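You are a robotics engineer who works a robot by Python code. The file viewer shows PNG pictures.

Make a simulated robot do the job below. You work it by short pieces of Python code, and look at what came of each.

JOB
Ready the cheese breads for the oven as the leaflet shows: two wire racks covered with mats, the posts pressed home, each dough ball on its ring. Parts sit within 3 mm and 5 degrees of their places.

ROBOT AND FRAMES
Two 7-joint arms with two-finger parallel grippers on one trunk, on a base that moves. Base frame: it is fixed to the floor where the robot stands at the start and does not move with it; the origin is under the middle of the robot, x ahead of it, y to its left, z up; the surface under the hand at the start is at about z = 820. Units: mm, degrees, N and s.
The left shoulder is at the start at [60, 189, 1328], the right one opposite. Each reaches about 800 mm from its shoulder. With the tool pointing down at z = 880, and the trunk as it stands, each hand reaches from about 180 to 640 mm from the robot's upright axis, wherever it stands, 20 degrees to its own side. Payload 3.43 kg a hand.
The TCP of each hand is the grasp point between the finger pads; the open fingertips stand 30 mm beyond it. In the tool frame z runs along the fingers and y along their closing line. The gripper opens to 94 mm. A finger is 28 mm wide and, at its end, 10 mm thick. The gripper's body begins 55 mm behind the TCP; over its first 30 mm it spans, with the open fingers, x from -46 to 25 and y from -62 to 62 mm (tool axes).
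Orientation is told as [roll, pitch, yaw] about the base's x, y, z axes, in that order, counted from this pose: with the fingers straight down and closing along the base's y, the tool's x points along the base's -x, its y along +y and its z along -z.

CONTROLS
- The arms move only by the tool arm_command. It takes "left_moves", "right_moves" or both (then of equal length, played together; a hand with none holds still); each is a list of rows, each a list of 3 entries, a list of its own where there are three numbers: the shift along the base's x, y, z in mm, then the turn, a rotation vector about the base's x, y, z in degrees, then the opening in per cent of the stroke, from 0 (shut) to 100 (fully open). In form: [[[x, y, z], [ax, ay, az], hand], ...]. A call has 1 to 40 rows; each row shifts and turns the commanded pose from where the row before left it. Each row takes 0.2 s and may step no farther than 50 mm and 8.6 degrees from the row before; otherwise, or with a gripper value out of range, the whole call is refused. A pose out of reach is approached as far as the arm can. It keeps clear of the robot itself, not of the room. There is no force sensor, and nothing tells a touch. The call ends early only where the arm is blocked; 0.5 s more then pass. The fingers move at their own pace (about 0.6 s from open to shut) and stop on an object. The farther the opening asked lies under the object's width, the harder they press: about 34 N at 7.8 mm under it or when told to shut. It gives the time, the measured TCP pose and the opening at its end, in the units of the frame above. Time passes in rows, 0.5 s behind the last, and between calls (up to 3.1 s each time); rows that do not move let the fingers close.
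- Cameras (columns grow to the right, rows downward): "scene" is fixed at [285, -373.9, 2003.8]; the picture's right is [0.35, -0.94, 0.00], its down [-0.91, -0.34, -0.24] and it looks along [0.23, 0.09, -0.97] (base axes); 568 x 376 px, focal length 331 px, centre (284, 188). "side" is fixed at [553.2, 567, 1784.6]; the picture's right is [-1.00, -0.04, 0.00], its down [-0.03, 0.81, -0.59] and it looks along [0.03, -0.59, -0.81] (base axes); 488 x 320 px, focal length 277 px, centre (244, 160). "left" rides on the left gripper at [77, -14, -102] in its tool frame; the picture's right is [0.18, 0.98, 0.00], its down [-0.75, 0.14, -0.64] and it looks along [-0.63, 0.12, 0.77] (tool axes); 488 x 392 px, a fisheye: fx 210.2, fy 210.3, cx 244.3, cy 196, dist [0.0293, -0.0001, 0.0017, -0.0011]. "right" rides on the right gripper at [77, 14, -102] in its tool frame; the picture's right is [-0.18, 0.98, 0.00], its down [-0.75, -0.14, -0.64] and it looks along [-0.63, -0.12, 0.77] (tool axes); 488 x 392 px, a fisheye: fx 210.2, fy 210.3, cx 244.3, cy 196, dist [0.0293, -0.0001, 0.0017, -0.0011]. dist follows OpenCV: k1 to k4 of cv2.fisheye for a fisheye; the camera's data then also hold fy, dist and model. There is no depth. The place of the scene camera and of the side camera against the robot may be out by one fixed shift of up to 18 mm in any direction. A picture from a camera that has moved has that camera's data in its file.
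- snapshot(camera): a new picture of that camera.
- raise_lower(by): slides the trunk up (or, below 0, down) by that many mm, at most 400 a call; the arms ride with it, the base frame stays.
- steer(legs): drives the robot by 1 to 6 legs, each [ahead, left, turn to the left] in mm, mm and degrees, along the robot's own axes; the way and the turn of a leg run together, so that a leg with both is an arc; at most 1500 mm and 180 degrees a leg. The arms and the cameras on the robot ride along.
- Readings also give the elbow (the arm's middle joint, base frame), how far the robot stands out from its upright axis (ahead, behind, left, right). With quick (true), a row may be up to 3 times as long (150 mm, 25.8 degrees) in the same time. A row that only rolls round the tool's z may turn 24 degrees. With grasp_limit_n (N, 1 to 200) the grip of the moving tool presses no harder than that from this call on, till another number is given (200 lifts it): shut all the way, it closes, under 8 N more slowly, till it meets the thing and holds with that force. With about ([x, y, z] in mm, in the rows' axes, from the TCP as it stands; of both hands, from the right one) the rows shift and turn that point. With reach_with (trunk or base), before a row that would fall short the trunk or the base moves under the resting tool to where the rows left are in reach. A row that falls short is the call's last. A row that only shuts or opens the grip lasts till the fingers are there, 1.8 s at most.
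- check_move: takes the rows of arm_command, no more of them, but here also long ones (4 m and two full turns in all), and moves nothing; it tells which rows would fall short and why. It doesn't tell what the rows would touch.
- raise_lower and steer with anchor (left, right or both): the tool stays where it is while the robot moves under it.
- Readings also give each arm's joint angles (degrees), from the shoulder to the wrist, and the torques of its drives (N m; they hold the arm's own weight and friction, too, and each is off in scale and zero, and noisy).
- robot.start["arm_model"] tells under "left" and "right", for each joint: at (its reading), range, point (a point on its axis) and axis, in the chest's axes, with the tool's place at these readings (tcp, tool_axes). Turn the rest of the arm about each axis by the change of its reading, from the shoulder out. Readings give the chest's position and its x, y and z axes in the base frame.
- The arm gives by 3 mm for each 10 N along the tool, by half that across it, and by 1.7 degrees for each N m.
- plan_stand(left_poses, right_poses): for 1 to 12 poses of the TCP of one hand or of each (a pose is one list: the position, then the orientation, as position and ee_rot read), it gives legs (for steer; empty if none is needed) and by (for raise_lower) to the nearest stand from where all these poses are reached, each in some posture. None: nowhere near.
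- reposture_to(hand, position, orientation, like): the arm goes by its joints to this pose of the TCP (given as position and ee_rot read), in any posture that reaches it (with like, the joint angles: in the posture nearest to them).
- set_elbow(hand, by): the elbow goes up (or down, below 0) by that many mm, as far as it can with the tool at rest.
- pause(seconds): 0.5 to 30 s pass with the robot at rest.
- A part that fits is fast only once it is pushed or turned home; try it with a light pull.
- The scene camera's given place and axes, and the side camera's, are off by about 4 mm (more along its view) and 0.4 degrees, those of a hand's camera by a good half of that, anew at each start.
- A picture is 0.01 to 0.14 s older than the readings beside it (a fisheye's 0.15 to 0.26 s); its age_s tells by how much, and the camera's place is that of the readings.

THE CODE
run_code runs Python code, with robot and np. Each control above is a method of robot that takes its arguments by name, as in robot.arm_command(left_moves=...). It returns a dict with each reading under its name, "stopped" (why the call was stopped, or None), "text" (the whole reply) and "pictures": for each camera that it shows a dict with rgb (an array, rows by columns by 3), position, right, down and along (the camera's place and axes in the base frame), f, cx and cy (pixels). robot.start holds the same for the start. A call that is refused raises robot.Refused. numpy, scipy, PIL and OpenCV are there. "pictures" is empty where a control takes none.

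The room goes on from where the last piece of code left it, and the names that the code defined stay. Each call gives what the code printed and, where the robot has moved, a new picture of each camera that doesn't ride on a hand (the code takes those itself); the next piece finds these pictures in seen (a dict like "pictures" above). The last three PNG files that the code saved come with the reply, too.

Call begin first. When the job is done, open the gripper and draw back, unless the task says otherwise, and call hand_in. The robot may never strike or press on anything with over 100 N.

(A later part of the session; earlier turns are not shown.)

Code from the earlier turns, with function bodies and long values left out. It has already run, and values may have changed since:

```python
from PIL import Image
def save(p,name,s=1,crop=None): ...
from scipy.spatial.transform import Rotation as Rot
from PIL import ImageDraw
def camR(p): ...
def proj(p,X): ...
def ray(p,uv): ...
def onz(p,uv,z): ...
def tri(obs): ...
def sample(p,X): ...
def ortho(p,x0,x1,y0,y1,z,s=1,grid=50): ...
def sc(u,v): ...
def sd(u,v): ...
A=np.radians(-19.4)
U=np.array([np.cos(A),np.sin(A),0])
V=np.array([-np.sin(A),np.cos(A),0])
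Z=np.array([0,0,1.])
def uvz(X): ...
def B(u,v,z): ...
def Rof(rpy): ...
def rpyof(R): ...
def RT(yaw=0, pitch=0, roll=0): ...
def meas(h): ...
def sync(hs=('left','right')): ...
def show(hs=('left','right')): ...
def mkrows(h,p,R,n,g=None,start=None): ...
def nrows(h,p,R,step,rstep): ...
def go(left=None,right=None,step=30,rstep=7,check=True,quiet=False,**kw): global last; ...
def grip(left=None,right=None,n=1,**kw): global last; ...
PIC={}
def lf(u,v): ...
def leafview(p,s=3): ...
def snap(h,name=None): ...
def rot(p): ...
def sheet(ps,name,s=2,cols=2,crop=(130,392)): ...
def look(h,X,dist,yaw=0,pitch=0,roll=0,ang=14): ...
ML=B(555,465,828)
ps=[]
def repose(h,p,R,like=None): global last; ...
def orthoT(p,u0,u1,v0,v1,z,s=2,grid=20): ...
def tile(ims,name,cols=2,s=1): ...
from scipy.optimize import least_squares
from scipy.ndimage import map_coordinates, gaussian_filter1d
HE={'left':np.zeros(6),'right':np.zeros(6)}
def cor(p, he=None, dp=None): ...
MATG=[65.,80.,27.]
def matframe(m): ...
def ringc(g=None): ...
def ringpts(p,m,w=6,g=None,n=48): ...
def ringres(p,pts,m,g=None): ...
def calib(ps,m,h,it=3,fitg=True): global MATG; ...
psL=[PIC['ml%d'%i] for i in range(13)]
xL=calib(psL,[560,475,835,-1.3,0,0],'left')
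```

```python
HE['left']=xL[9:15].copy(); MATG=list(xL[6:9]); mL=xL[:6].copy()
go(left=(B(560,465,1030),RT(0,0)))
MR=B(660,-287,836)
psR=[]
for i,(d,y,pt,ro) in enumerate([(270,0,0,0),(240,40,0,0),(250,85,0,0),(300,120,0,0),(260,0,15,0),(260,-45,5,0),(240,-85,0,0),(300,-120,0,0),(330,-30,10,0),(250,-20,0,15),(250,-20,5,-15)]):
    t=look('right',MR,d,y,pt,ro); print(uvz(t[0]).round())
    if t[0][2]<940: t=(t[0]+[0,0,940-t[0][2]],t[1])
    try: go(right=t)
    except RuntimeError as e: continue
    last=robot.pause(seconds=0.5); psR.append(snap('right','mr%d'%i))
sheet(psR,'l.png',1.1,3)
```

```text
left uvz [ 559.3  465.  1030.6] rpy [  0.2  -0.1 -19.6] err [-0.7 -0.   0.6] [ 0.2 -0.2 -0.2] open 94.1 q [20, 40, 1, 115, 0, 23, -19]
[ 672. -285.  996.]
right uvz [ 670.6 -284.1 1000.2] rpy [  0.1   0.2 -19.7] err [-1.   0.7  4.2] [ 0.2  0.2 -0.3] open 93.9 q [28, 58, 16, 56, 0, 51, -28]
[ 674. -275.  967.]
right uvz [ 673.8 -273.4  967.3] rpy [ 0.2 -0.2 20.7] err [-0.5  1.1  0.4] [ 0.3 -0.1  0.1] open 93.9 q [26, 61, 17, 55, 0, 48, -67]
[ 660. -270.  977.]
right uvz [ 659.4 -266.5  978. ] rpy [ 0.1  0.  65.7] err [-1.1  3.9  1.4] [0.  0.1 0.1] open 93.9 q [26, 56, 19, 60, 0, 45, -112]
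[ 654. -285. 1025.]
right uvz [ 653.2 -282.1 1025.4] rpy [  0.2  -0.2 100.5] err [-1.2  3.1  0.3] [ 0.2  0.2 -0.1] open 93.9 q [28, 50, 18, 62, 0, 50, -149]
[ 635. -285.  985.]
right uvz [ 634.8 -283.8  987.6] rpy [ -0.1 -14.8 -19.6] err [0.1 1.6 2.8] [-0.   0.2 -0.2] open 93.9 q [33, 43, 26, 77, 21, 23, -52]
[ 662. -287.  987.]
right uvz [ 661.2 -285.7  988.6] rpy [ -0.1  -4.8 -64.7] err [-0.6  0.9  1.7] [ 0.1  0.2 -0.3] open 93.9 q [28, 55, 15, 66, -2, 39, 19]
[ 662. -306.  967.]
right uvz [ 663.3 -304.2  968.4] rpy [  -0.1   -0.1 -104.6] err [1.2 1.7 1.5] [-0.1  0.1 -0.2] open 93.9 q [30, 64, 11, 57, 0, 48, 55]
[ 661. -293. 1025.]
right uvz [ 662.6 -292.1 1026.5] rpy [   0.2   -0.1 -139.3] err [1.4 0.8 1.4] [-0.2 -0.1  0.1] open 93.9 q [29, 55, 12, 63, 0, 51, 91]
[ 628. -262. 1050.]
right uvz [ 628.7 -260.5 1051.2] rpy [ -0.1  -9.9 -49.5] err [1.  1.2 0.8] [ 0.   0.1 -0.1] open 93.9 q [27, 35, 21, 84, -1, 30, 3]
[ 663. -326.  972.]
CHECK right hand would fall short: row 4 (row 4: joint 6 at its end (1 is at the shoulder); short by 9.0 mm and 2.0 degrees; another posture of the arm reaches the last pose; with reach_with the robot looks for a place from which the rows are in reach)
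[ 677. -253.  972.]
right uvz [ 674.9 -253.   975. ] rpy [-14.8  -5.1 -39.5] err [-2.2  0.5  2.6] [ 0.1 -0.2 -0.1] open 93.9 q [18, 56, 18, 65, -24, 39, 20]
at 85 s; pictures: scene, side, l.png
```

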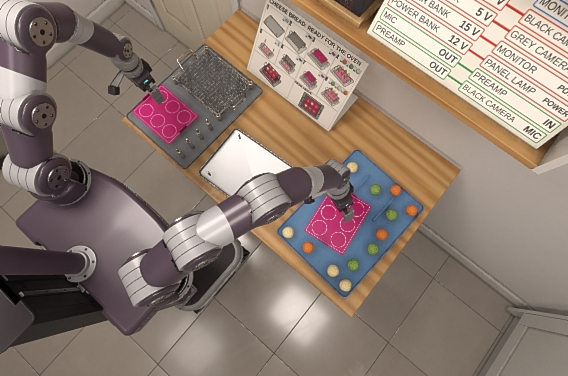

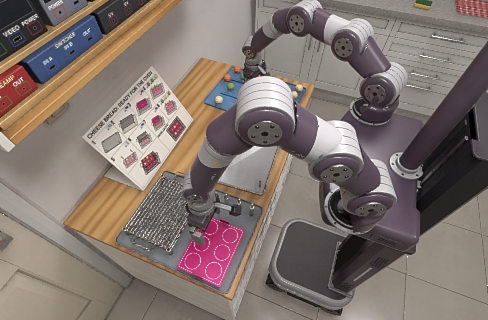

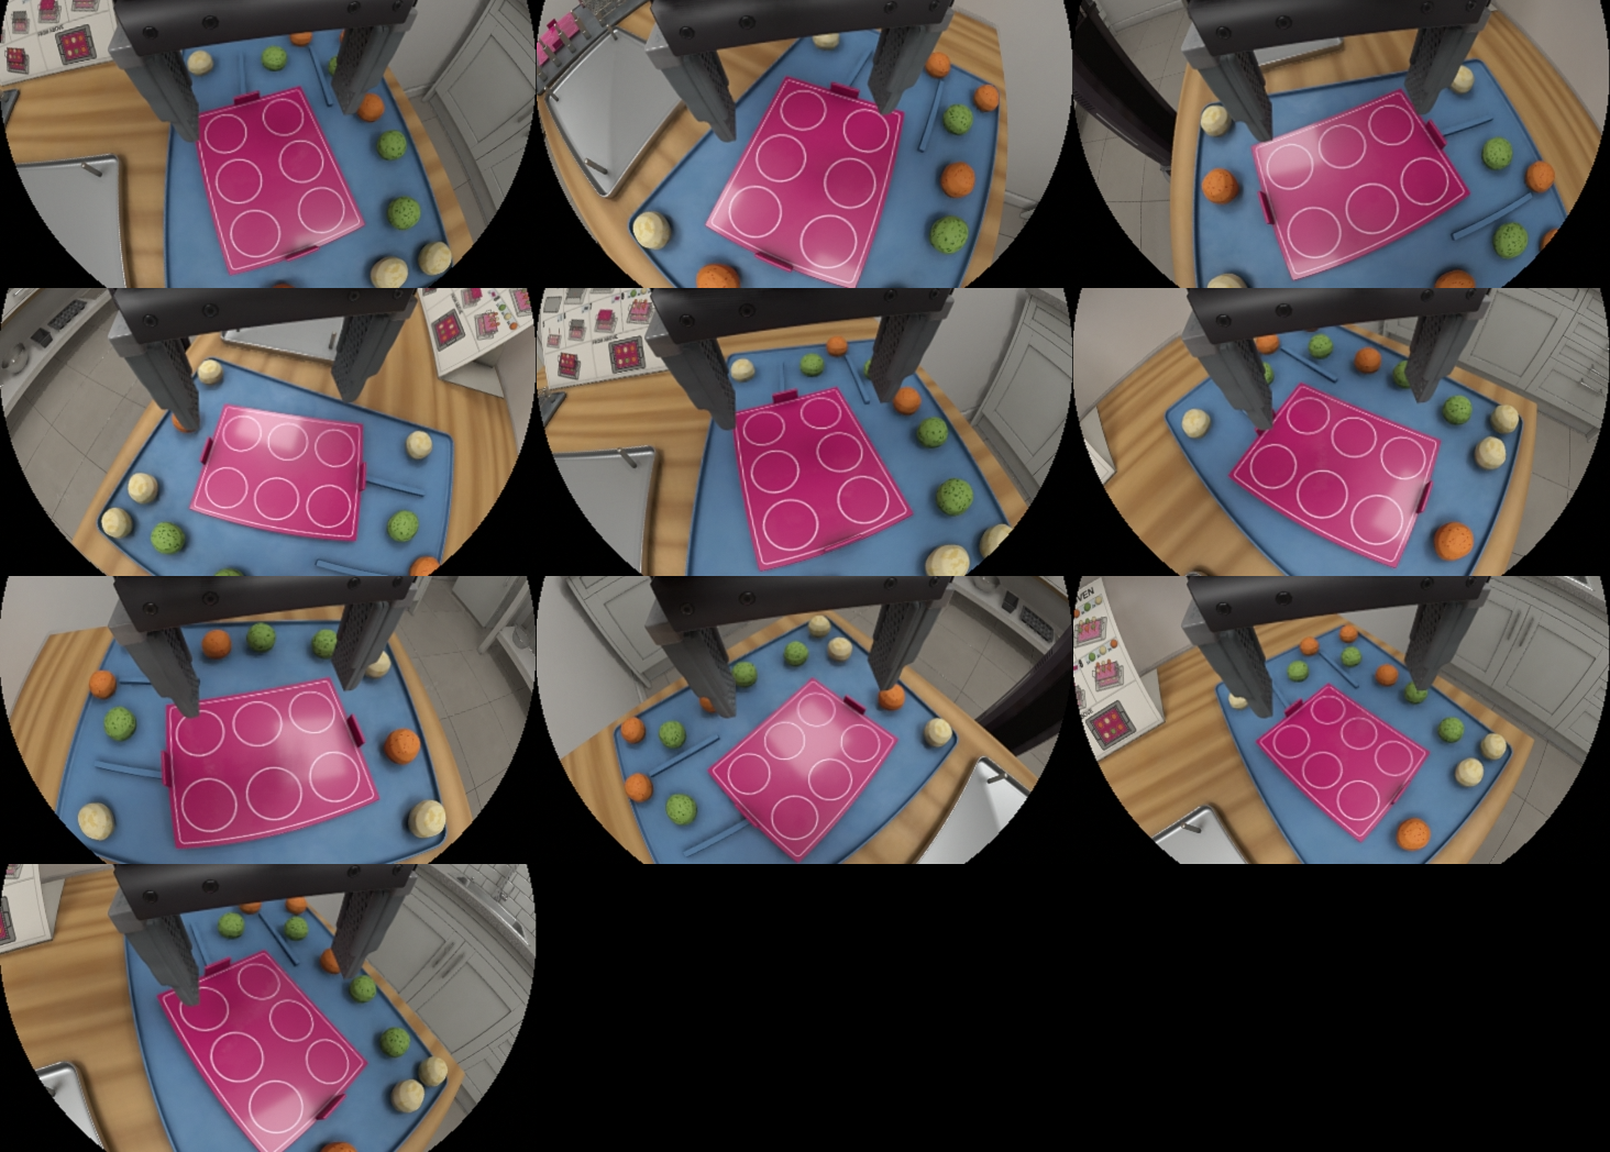

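```python
tile([orthoT(psR[i],440,900,-540,-150,836,1.6) for i in (0,3)],'l.png')
xR=calib(psR,[664,-283,836,98.5,0,0],'right',it=4)
```

```text
mat [ 669.92 -285.33  834.03   97.3    -2.59   -0.06] geom [63.16 77.07 25.86] he [ 0.29  0.2   0.13  0.35 -0.22 -0.31]
sd [0.21 0.21 1.31 0.21 0.05 0.06 0.31 0.38 0.13 0.39 0.9  1.24 0.05 0.14 0.15]
288 0.13 [ 0.82  0.16 -1.13  0.04  0.01 -0.03]
287 0.14 [-0.26  0.03  1.01 -0.01  0.02  0.01]
288 0.13 [ 0.13  0.13  0.01 -0.02 -0.01  0.14]
288 0.15 [ 0.06 -0.22 -0.12  0.02 -0.05  0.14]
288 0.14 [-0.56 -0.09  0.77  0.05 -0.04 -0.03]
288 0.14 [ 0.28  0.08 -0.22  0.02  0.   -0.08]
283 0.12 [ 0.23  0.14  0.12 -0.02  0.03 -0.04]
288 0.18 [-0.3   0.03 -0.24 -0.1   0.03 -0.  ]
288 0.17 [ 0.11 -0.2  -0.3  -0.08  0.02 -0.03]
279 0.15 [-0.5  -0.06  0.1   0.07 -0.02 -0.08]
at 85 s; pictures: l.png
```

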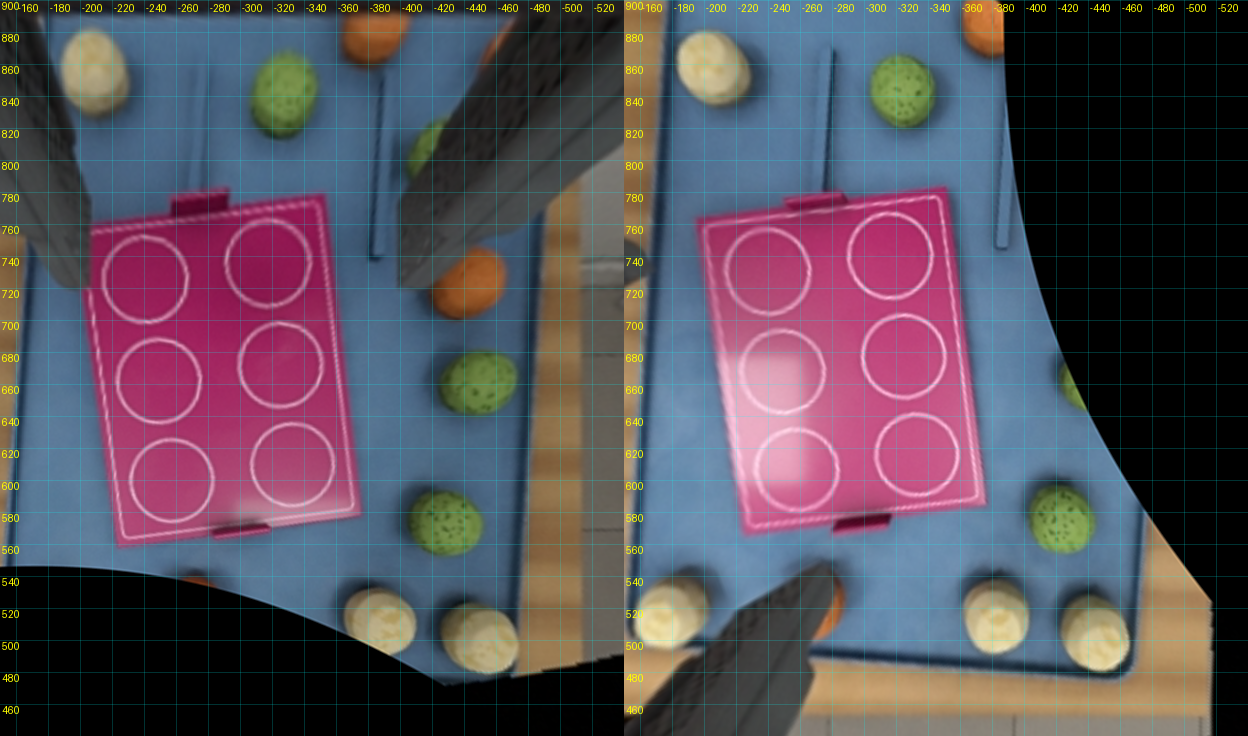

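```python
HE['right']=xR[9:15].copy(); mR=xR[:6].copy(); MATG=[63.3,77.2,25.9]
TC=B(582,62,840)
def views(h,X,lst,name,zmin=935):
    global last
    out=[]
    for i,a in enumerate(lst):
        Xi=X if len(a)<5 else a[4]
        t=look(h,Xi,*a[:4])
        if t[0][2]<zmin: t=(t[0]+[0,0,zmin-t[0][2]],t[1])
        try: go(**{h:t})
        except RuntimeError as e:
            if str(e)=='stopped': raise
            continue
        last=robot.pause(seconds=0.5); out.append(snap(h,name+str(i)))
    return out
go(right=(B(600,-100,1010),RT(0,0)))
ptR=views('right',TC,[(280,0,0,0),(200,0,0,0,B(560,-60,840)),(200,30,0,0,B(640,-40,840)),(270,80,0,0),(270,-50,0,0),(210,0,0,0,B(580,170,840))],'tr')
go(right=(B(520,-200,1030),RT(0,0)))
sheet(ptR,'l.png',1.6,2)
```

```text
right uvz [ 601.3  -99.5 1011.9] rpy [  0.    0.  -19.5] err [1.3 0.5 1.9] [ 0.   0.  -0.1] open 93.9 q [9, 33, 26, 93, 0, 29, -9]
right uvz [ 591.9   67.5 1011.4] rpy [ -0.1   0.  -19.5] err [0.6 2.7 1.7] [-0.1  0.  -0.1] open 93.9 q [-16, 33, 26, 92, 0, 29, 16]
right uvz [591.5 -60.3 938.2] rpy [ -0.1   0.  -19.5] err [2.9 1.7 3.2] [-0.1  0.  -0.1] open 93.9 q [3, 41, 31, 89, 0, 19, -3]
right uvz [665.4 -24.2 935.1] rpy [-0.1  0.  10.4] err [-0.3  3.2  0.1] [-0.1 -0.  -0.2] open 93.9 q [-2, 53, 22, 73, 0, 31, -28]
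right uvz [ 583.1   77.1 1000.1] rpy [ 0.   0.2 60.9] err [1.2 3.2 0.1] [-0.2  0.1  0.3] open 93.9 q [-17, 34, 28, 92, 0, 26, -63]
right uvz [591.6  54.8 999.7] rpy [  0.    0.1 -69.7] err [ 0.4  0.3 -0.3] [ 0.1  0.  -0.3] open 93.9 q [-14, 34, 28, 91, 0, 26, 63]
right uvz [606.4 170.9 942.1] rpy [ -0.1  -0.1 -19.4] err [0.2 2.3 0.3] [-0.1 -0.1 -0. ] open 93.9 q [-28, 50, 24, 76, 0, 30, 27]
right uvz [ 520.6 -199.5 1030.9] rpy [  0.3  -0.1 -19.5] err [0.6 0.5 0.9] [ 0.2 -0.2 -0.1] open 93.9 q [27, 22, 30, 102, 1, 25, -28]
at 108 s; pictures: scene, side, l.png
```

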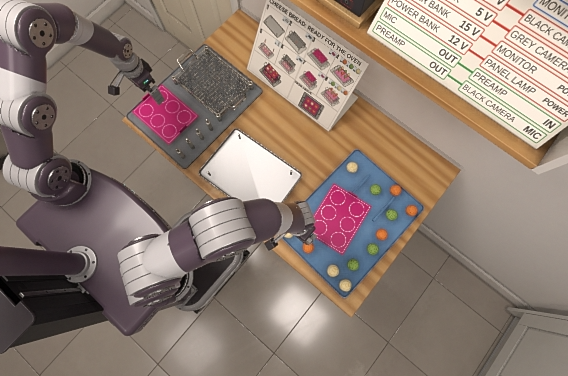

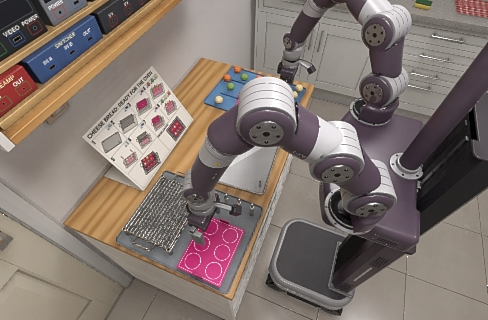

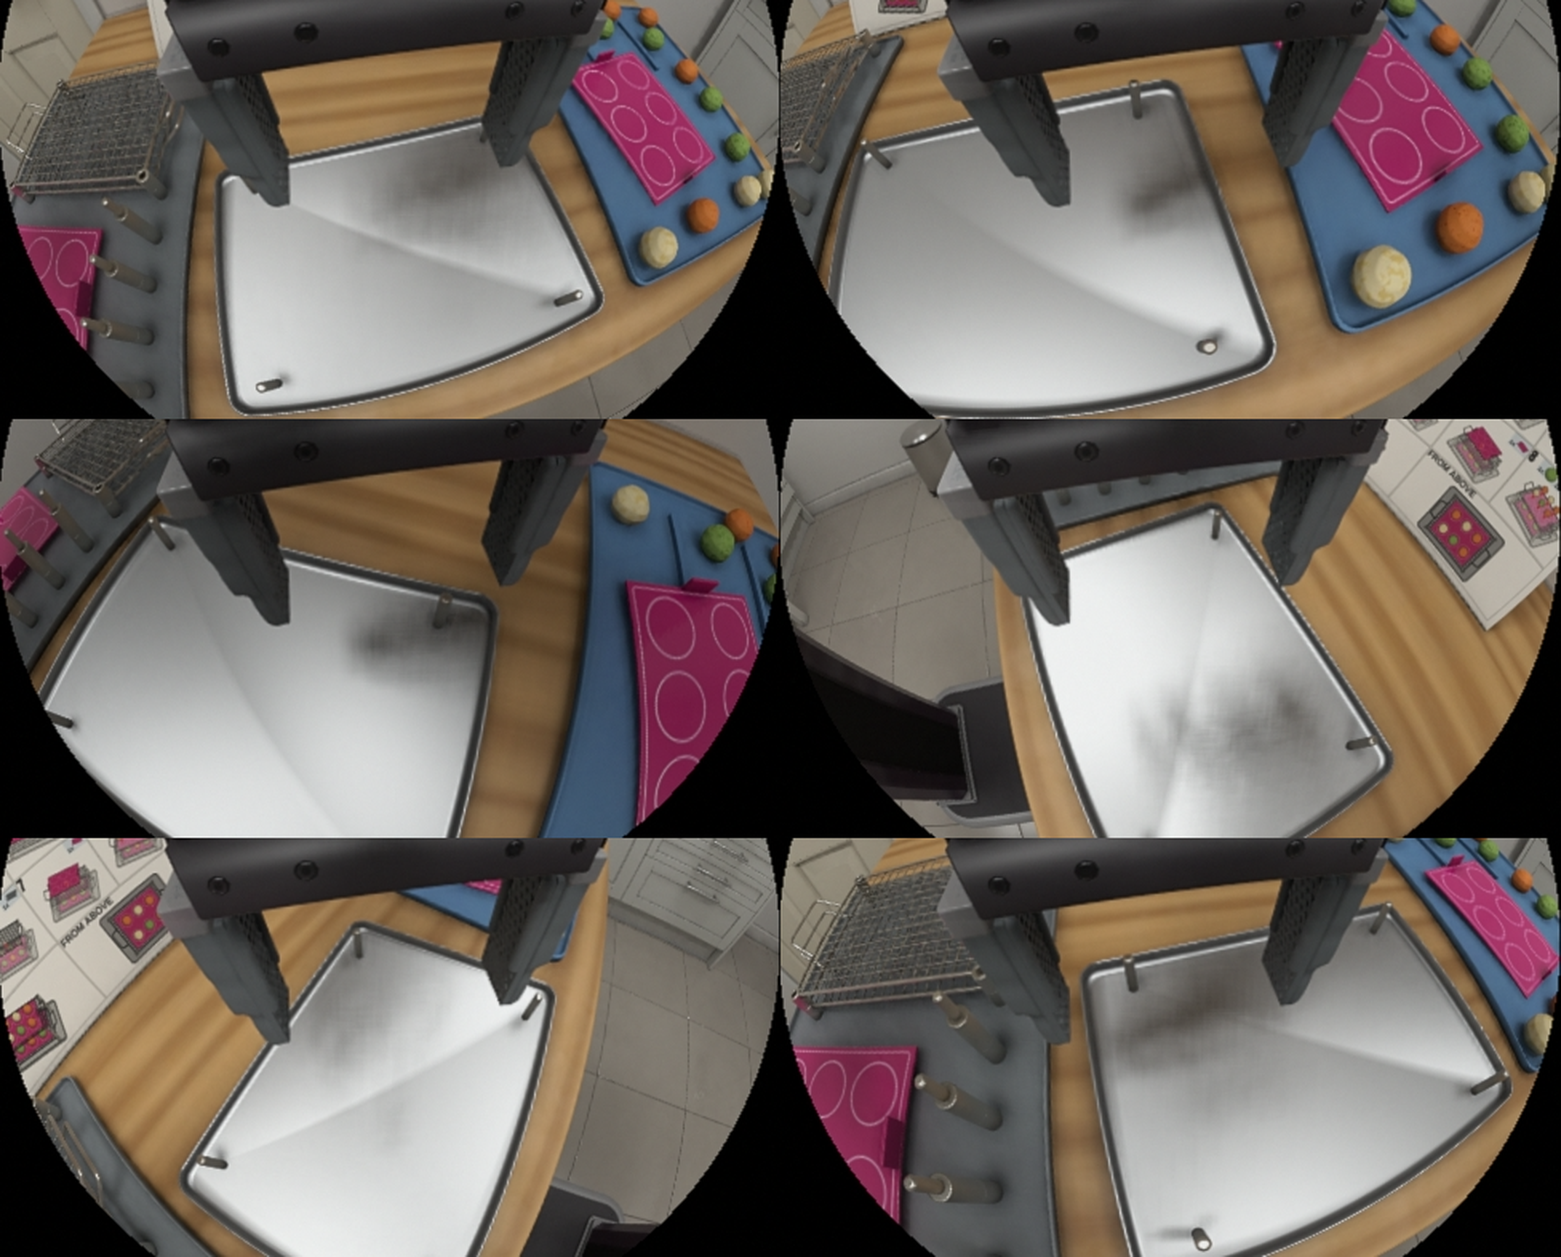

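```python
go(left=(B(560,300,1030),RT(0,0)))
ptL=views('left',TC,[(280,0,0,0,B(582,100,840)),(210,0,0,0,B(570,200,840)),(250,-70,0,0,B(580,150,840)),(250,60,0,0,B(580,200,840))],'tl',zmin=960)
sheet(ptL,'l1.png',1.6,2)
RC=B(765,420,865)
prL=views('left',RC,[(230,0,10,0,B(740,300,865)),(230,0,15,0,B(800,300,865)),(230,0,15,0,B(760,420,865)),(220,0,15,0,B(760,540,865)),(230,40,15,0,B(760,540,865)),(230,-40,10,0,B(740,320,865))],'rl',zmin=975)
sheet(prL,'l2.png',1.6,2)
```

```text
left uvz [ 560.7  300.6 1028.4] rpy [  0.3  -0.1 -19.5] err [ 0.7  0.6 -1.6] [ 0.2 -0.2 -0.1] open 94.1 q [-6, 37, 4, 118, -1, 21, 7]
left uvz [ 592.3   98.3 1008.6] rpy [  0.3  -0.1 -19.5] err [ 1.   1.1 -1.1] [ 0.2 -0.2 -0.1] open 94.1 q [-32, 52, 0, 93, 0, 35, 33]
left uvz [595.8 201.6 955.9] rpy [  0.    0.1 -19.4] err [-0.4  0.2 -4.1] [ 0.   0.1 -0. ] open 94.1 q [-19, 52, 6, 100, 0, 22, 19]
left uvz [585.7 135.1 978.6] rpy [ -0.2   0.2 -89.5] err [ 1.  1. -2.] [ 0.2  0.2 -0.1] open 94.1 q [-28, 51, 6, 96, 0, 28, -42]
left uvz [588.6 215.4 980.2] rpy [ 0.1  0.  40.5] err [-0.6  1.6 -0.4] [ 0.1  0.1 -0.1] open 94.1 q [-18, 46, 10, 101, 0, 23, 78]
left uvz [738.8 302.  986.4] rpy [ -0.2 -10.2 -19.4] err [-1.1  1.8 -1.6] [-0.3 -0.1 -0. ] open 94.1 q [-4, 60, 2, 77, -1, 30, 5]
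left uvz [791.5 299.5 987.2] rpy [ -0.2 -14.7 -19.4] err [ 2.2 -0.7 -0.4] [-0.1  0.3 -0.1] open 94.1 q [-4, 68, -1, 65, -2, 33, 5]
left uvz [750.  418.4 985.4] rpy [ -0.1 -15.  -19.5] err [ 0.7 -1.8 -2.2] [-0.1  0.  -0.1] open 94.1 q [10, 60, 4, 76, 6, 25, -14]
left uvz [755.5 542.7 980. ] rpy [ -0.4 -14.8 -19.6] err [1.4 1.9 1.2] [-0.3  0.3 -0.3] open 94.1 q [23, 69, 1, 62, 10, 35, -30]
left uvz [751.1 535.4 988.3] rpy [ -0.2 -15.1  20.8] err [-0.5  2.1  0.7] [-0.1 -0.2  0.1] open 94.1 q [18, 66, 2, 65, -10, 34, 30]
left uvz [740.3 320.5 986.8] rpy [  0.   -9.8 -59.6] err [ 0.2  0.3 -1.2] [ 0.2  0.1 -0.2] open 94.1 q [1, 60, 6, 71, 11, 36, -49]
at 136 s; pictures: scene, side, l1.png, l2.png
```

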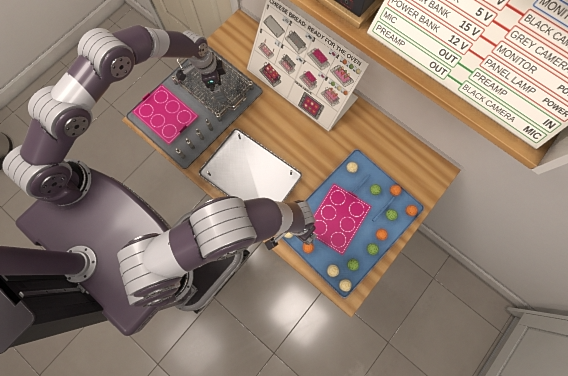

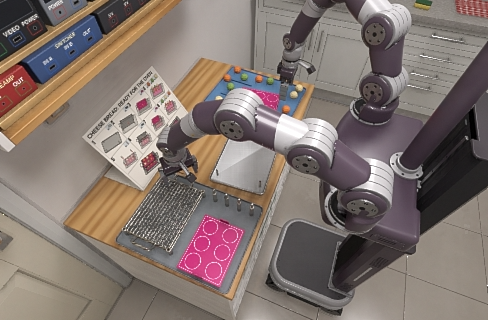

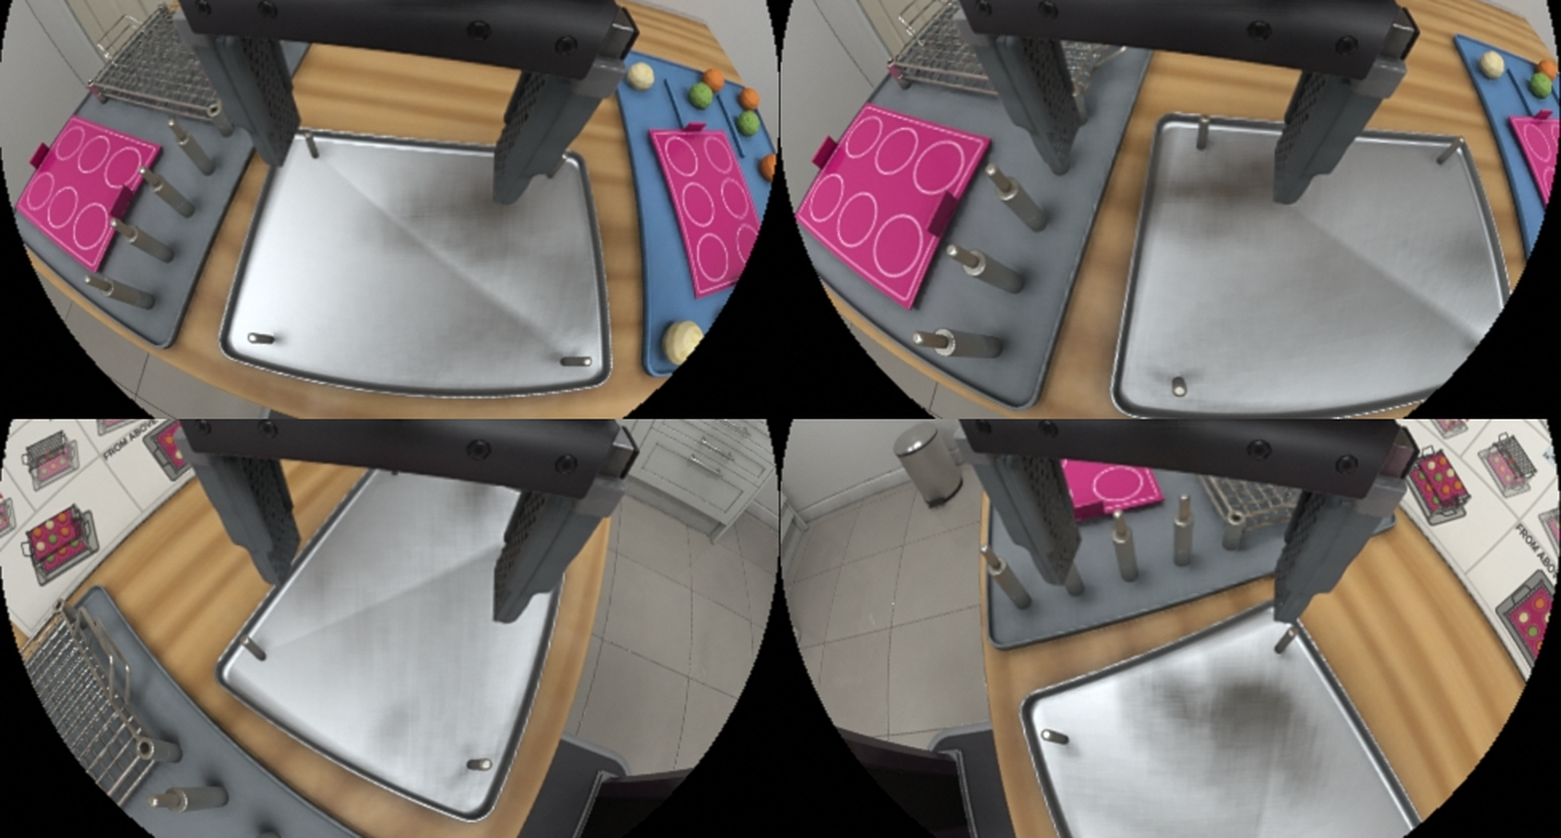

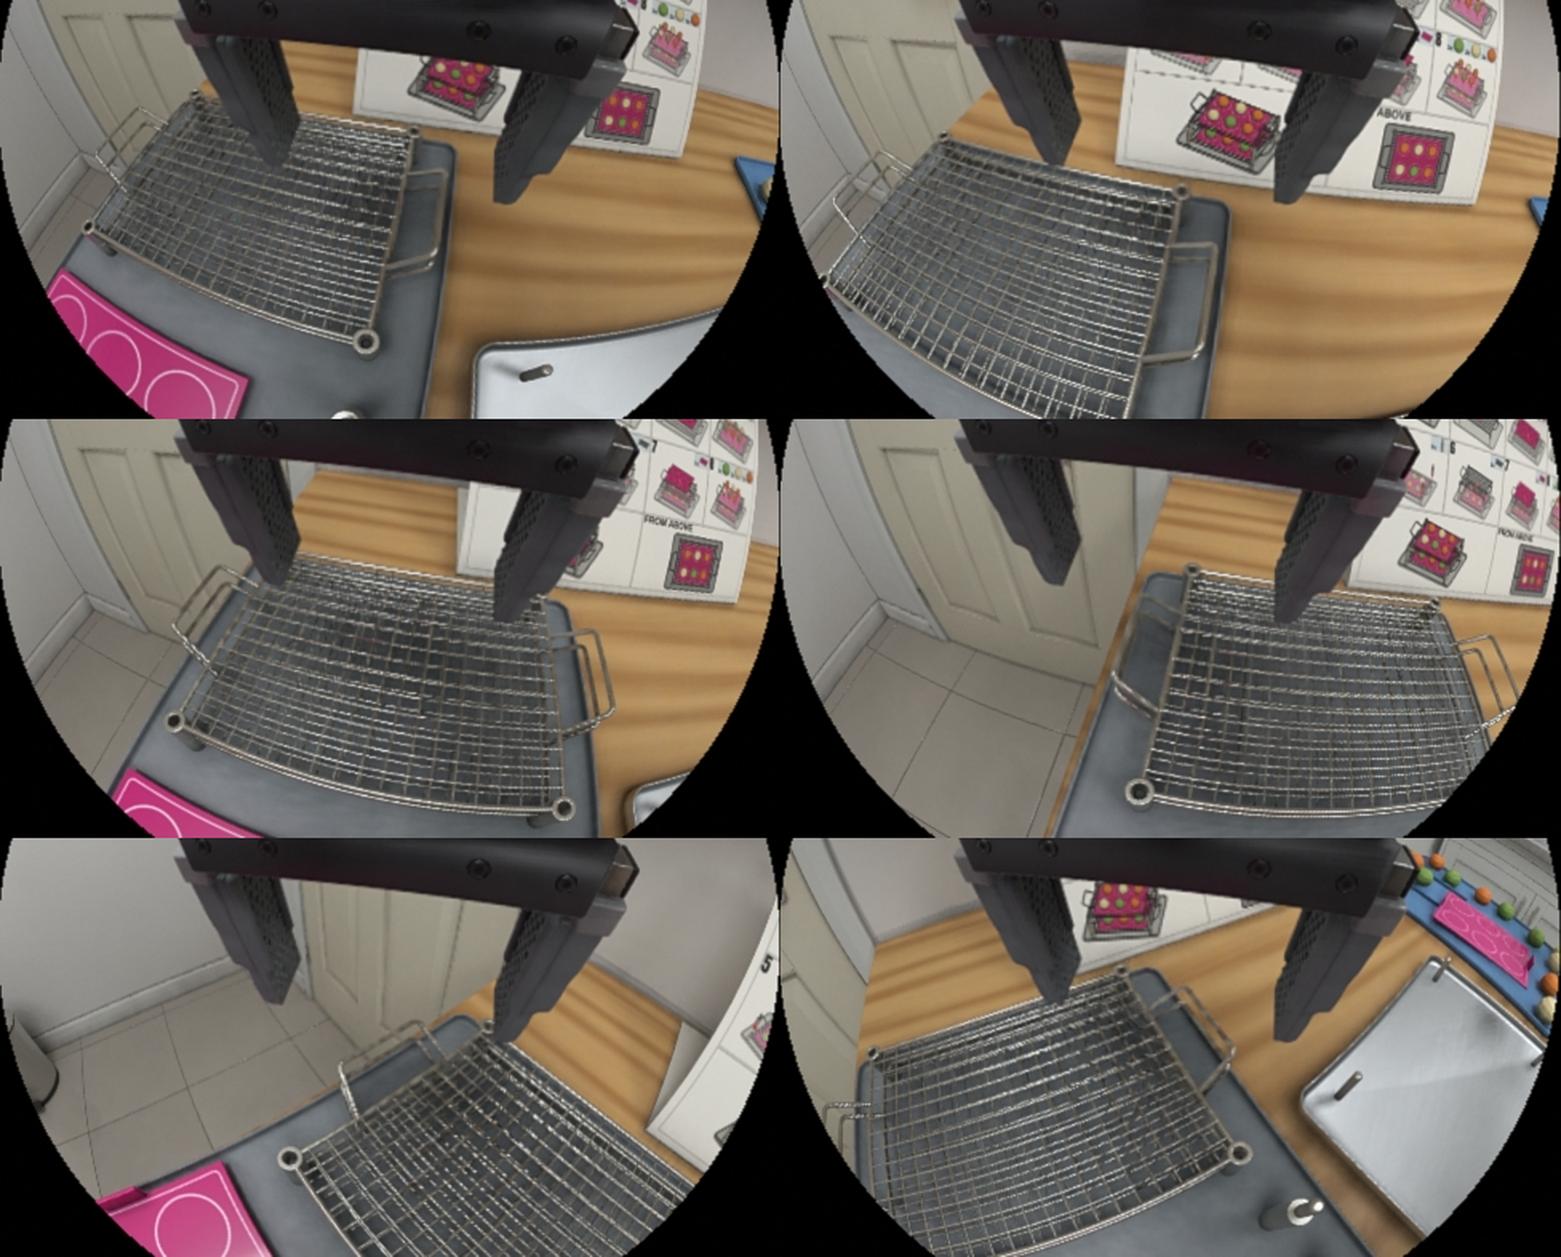

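```python
def sp(ps,X,Y,s=1.6,cols=2):
    c=int(X/s//488); r_=int(Y/s//262); x=X/s-c*488; y=Y/s-r_*262+130
    return (cor(ps[r_*cols+c]),(488-x,392-y))
def T3(name,obs):
    X,e=tri(obs); print(name,uvz(X).round(1),np.array(e).tolist()); return X
F={}
F['sNR']=T3('sleeve NR',[sp(prL,*q) for q in [(366,341),(564,807),(1240,1153)]])
F['sNL']=T3('sleeve NL',[sp(prL,*q) for q in [(88,227),(175,720),(1139,791),(290,1158),(873,1054)]][:4])
F['sFR']=T3('sleeve FR',[sp(prL,*q) for q in [(414,131),(1182,190),(1434,605),(1122,971)]])
F['sFL']=T3('sleeve FL',[sp(prL,*q) for q in [(195,95),(944,135),(1193,569),(489,1025)]])
F['hRN']=T3('handle R near',[sp(prL,*q) for q in [(436,257),(1198,352),(611,711),(1232,1052)]])
F['hRF']=T3('handle R far',[sp(prL,*q) for q in [(444,172),(1214,245),(596,632),(1488,637),(1185,988)]])
F['hLN']=T3('handle L near',[sp(prL,*q) for q in [(96,155),(833,201),(174,628),(1114,676),(342,1067)]])
F['hLF']=T3('handle L far',[sp(prL,*q) for q in [(137,110),(880,153),(218,567),(1135,597),(414,1022)]])
F['pNL']=T3('pin NL',[sp(ptL,*q) for q in [(253,339),(1180,391),(485,765),(1048,735)]]+[sp(ptR,*q) for q in [(262,387),(1203,1241)]])
F['pFL']=T3('pin FL',[sp(ptL,*q) for q in [(309,134),(1205,120),(246,640),(1291,633)]]+[sp(ptR,*q) for q in [(866,144),(154,522),(1217,512),(204,1160),(1129,961)]])
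F['pNR']=T3('pin NR',[sp(ptL,*q) for q in [(586,362)]]+[sp(ptR,*q) for q in [(578,295),(1208,347),(537,998),(1502,1075)]])
F['pFR']=T3('pin FR',[sp(ptL,*q) for q in [(1459,141)]]+[sp(ptR,*q) for q in [(1134,84),(446,595),(1371,741),(357,934),(1388,906)]])
F['bNL']=T3('pin NL base',[sp(ptL,*q) for q in [(269,339),(1178,381),(472,764),(1064,739)]]+[sp(ptR,*q) for q in [(277,384),(1199,1234)]])
for i,(a,b,c) in enumerate([((89,279),(919,338),(987,549)),((116,223),(953,249),None),((144,172),(992,171),(1118,513))]):
    F['post%d'%i]=T3('post top',[sp(ptL,*q) for q in (a,b,c) if q]+[sp(ptR,*q) for q in [[],[(86,323),(910,1183)],[(96,260),(920,1081)]][i]])
F['post3']=T3('post top',[sp(ptL,*q) for q in [(172,121),(155,803),(1184,497)]]+[sp(ptR,*q) for q in [(107,203),(938,997)]]+[sp(prL,1316,1207)])
```

```text
sleeve NR [680.4 301.9 865.7] [[-0.1, 0.1], [-0.2, -0.4], [0.3, 0.1]]
sleeve NL [685.5 540.5 864.3] [[-0.9, 0.1], [1.4, 0.3], [-0.7, -0.8], [-0.0, 0.2]]
sleeve FR [861.2 297.9 861.1] [[-0.4, -0.7], [0.1, -0.9], [-0.3, 1.2], [0.7, -0.0]]
sleeve FL [864.6 536.9 863.8] [[-0.6, 0.8], [0.5, -0.2], [0.2, -0.2], [0.3, -0.4]]
handle R near [736.4 270.9 881.8] [[0.8, 1.1], [-1.0, 0.1], [0.2, -0.6], [-0.4, -0.3]]
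handle R far [803.4 269.3 881.2] [[-0.9, -0.4], [-1.0, -1.2], [2.4, 0.4], [-1.6, -0.0], [1.3, 0.4]]
handle L near [742.3 567.2 884.1] [[-1.0, -0.4], [0.2, -0.2], [0.6, 1.7], [-0.8, -1.1], [0.9, 0.4]]
handle L far [809.  571.  880.1] [[-0.9, -0.5], [0.1, 0.4], [1.1, -0.2], [-1.3, -0.4], [0.5, 1.0]]
pin NL [493.8 177.5 859.9] [[-0.3, 1.6], [-1.2, 1.1], [0.3, -0.7], [-2.2, -0.7], [0.8, -1.5], [-1.0, -3.7]]
pin FL [673.4 189.6 859.3] [[0.3, 0.5], [-0.9, 1.0], [0.6, -0.8], [-2.9, 0.1], [1.2, 0.2], [0.8, -1.1], [0.1, -2.8], [1.4, -1.3], [-0.2, -1.1]]
pin NR [511.2 -63.8 856.5] [[-1.0, 1.8], [0.5, -0.6], [-0.5, 0.4], [0.1, -0.9], [-1.0, -0.8]]
pin FR [692.1 -49.7 857.9] [[-1.3, 2.0], [1.3, -0.4], [-0.3, -4.1], [-0.5, -0.8], [1.5, -0.2], [0.6, -0.6]]
pin NL base [494.2 177.5 825.8] [[0.0, 0.8], [-1.6, -0.4], [0.3, -1.2], [-1.9, -0.7], [0.8, -0.6], [-0.3, -1.7]]
post top [480.  304.6 902.3] [[0.6, 0.0], [-0.2, -0.1], [-0.4, -0.4]]
post top [532.5 314.3 890.4] [[-0.2, 0.7], [0.4, 0.9], [0.0, -0.8], [-0.9, -0.8]]
post top [580.8 301.5 903.2] [[0.6, 1.8], [-0.6, 0.8], [-2.0, -1.3], [1.9, -1.1], [-1.8, -3.4]]
post top [630.6 299.6 904.7] [[0.2, -0.1], [1.4, 0.4], [-2.1, -0.6], [1.4, -0.6], [-0.9, -2.2], [-0.5, 0.4]]
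at 136 s; pictures: none, as the robot has not moved
```

```python
def vcam(p,X,s,W,H=None):
    H=H or W
    d=X-p['position']; L=np.linalg.norm(d); d=d/L
    up=Z*1.0+0.02*U
    rt=np.cross(d,up); rt/=np.linalg.norm(rt); dn=np.cross(d,rt)
    return dict(position=p['position'],right=rt,down=dn,along=d,f=L*s,cx=W/2,cy=H/2,W=W,H=H)
def circ(c,r,R=np.eye(3),n=32):
    a=np.linspace(0,2*np.pi,n+1); return c+np.stack([r*np.cos(a),r*np.sin(a),0*a],1)@R.T
def zoom(p,X,s=6,W=256,H=None,lines=(),label='',raw=False):
    q=p if raw else cor(p); v=vcam(q,X,s,W,H); H=v['H']
    uv=np.stack(np.meshgrid(np.arange(W)+.5,np.arange(H)+.5),-1)
    im=Image.fromarray(sample(q,q['position']+ray(v,uv)*100)); d=ImageDraw.Draw(im,'RGBA')
    for L in lines:
        col=(0,255,0,170)
        if isinstance(L,tuple): L,col=L
        d.line([tuple(a) for a in proj(v,L)],fill=col)
    d.text((2,2),label,fill=(255,255,0,255))
    return np.array(im)
def visible(p,X):
    uv=proj(cor(p),X); return 5<uv[0]<483 and 4<uv[1]<225 and np.hypot(uv[0]-244,uv[1]-196)<236
ims=[]
for k in ['pNL','pFL','pNR','pFR']:
    X=F[k]; X0=X*[1,1,0]+[0,0,824]
    for n in ['tl0','tl1','tl2','tl3','tr0','tr1','tr2','tr3','tr4','tr5']:
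        if visible(PIC[n],X): ims.append(zoom(PIC[n],(X+X0)/2,6,220,lines=[circ(X,3.5),circ(X0,3.5)],label=k+' '+n))
tile(ims,'l.png',7)
```

```text
at 136 s; pictures: l.png
```

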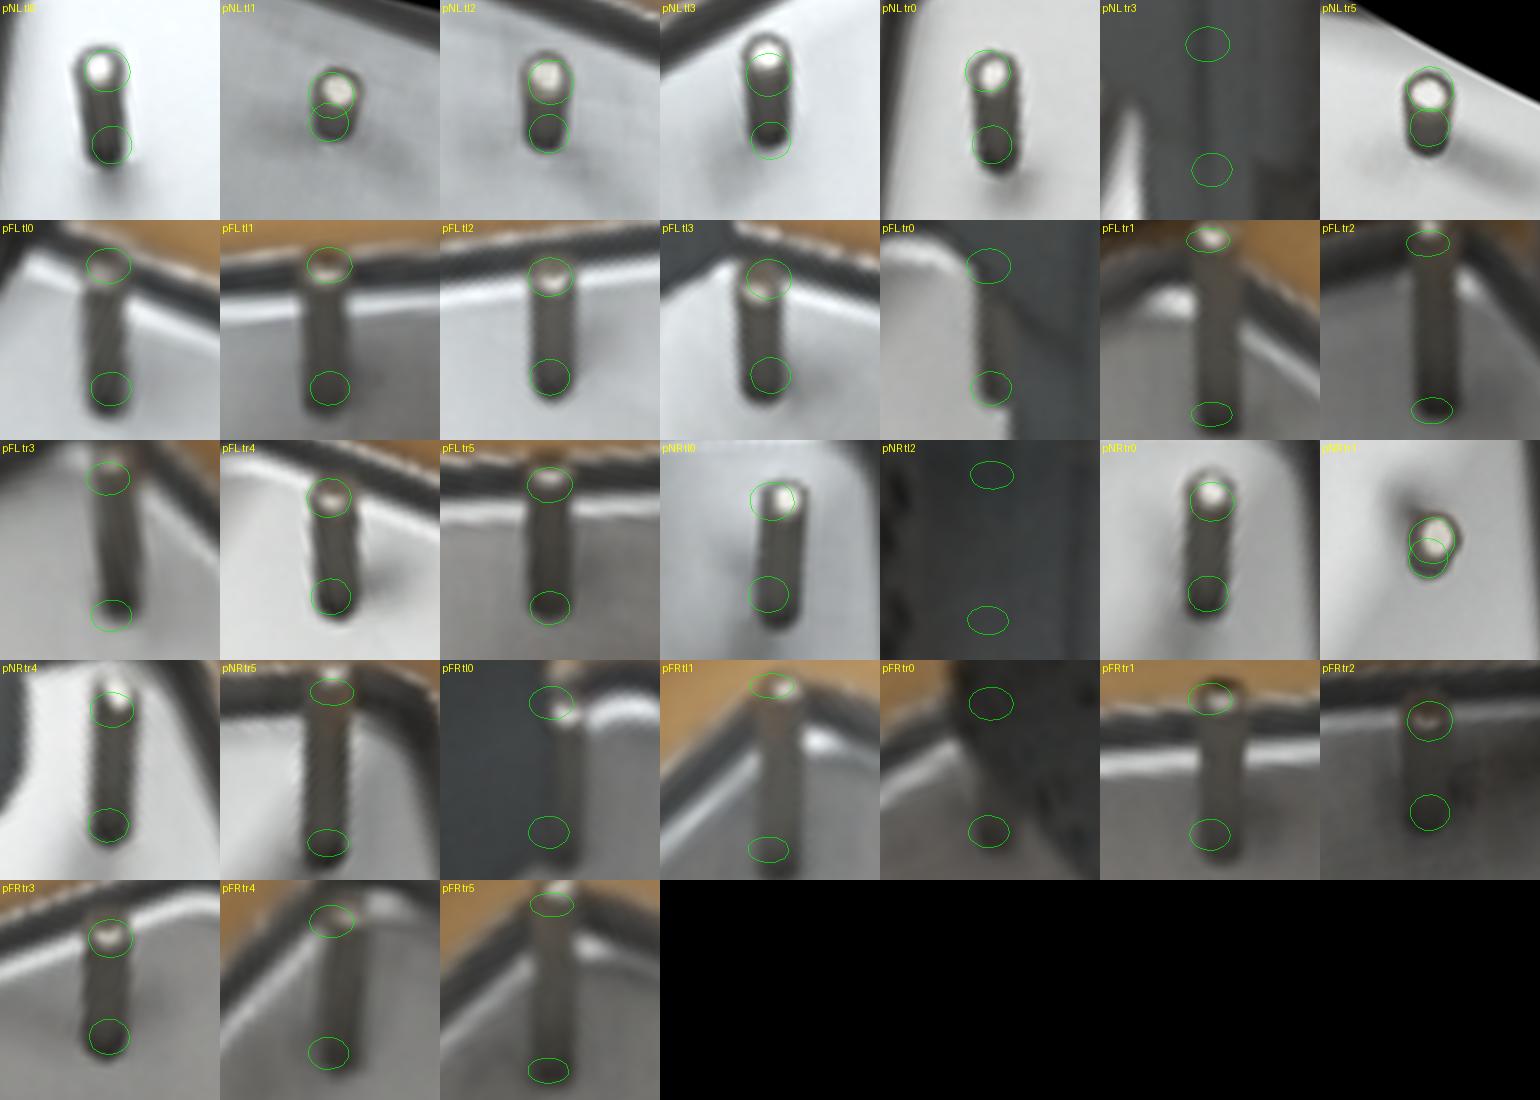

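```python
OBS=[]
def addobs(k,n,X,s,W,xy,H=None):
    q=cor(PIC[n]); v=vcam(q,X,s,W,H); OBS.append((k,n,proj(q,q['position']+ray(v,xy)*100)))
D={'pNL':dict(tl0=(99,68),tl1=(118,90),tl2=(107,75),tl3=(107,53),tr0=(112,74),tr5=(109,94)),
'pFL':dict(tl1=(105,54),tl2=(113,62),tl3=(101,67),tr1=(111,16),tr2=(109,6),tr4=(112,58),tr5=(110,36)),
'pNR':dict(tl0=(126,59),tr0=(111,52),tr1=(117,97),tr4=(116,33),tr5=(112,15)),
'pFR':dict(tl0=(126,52),tl1=(123,30),tr1=(120,40),tr2=(105,60),tr3=(108,55),tr5=(119,8))}
for k in D:
    X=F[k]; X0=X*[1,1,0]+[0,0,824]
    for n,xy in D[k].items(): addobs(k,n,(X+X0)/2,6,220,np.array(xy,float))
ims=[]
for k in ['sNL','sNR','sFL','sFR']:
    X=F[k]
    for n in ['rack0','rl0','rl1','rl2','rl3','rl4','rl5','ml0','ml1','ml6','ml7','ml12','tl0','tl2','tr0','tr5']:
        if visible(PIC[n],X) and np.linalg.norm(PIC[n]['position']-X)<330: ims.append(zoom(PIC[n],X,6,160,lines=[circ(X,7.5)],label=k+' '+n))
tile(ims,'l.png',9)
F['post1']=B(530.4,303,903)
ims=[]
for k in ['post0','post1','post2','post3']:
    X=F[k]
    for n in ['ml0','ml3','ml9','tl0','tl1','tl3','tr0','tr5']:
        if visible(PIC[n],X): ims.append(zoom(PIC[n],X-[0,0,35],4,180,330,lines=[circ(X,4),circ(X-[0,0,24],7.5),circ(X-[0,0,78],7.5)],label=k+' '+n))
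tile(ims,'l2.png',9)
```

```text
at 136 s; pictures: l.png, l2.png
```

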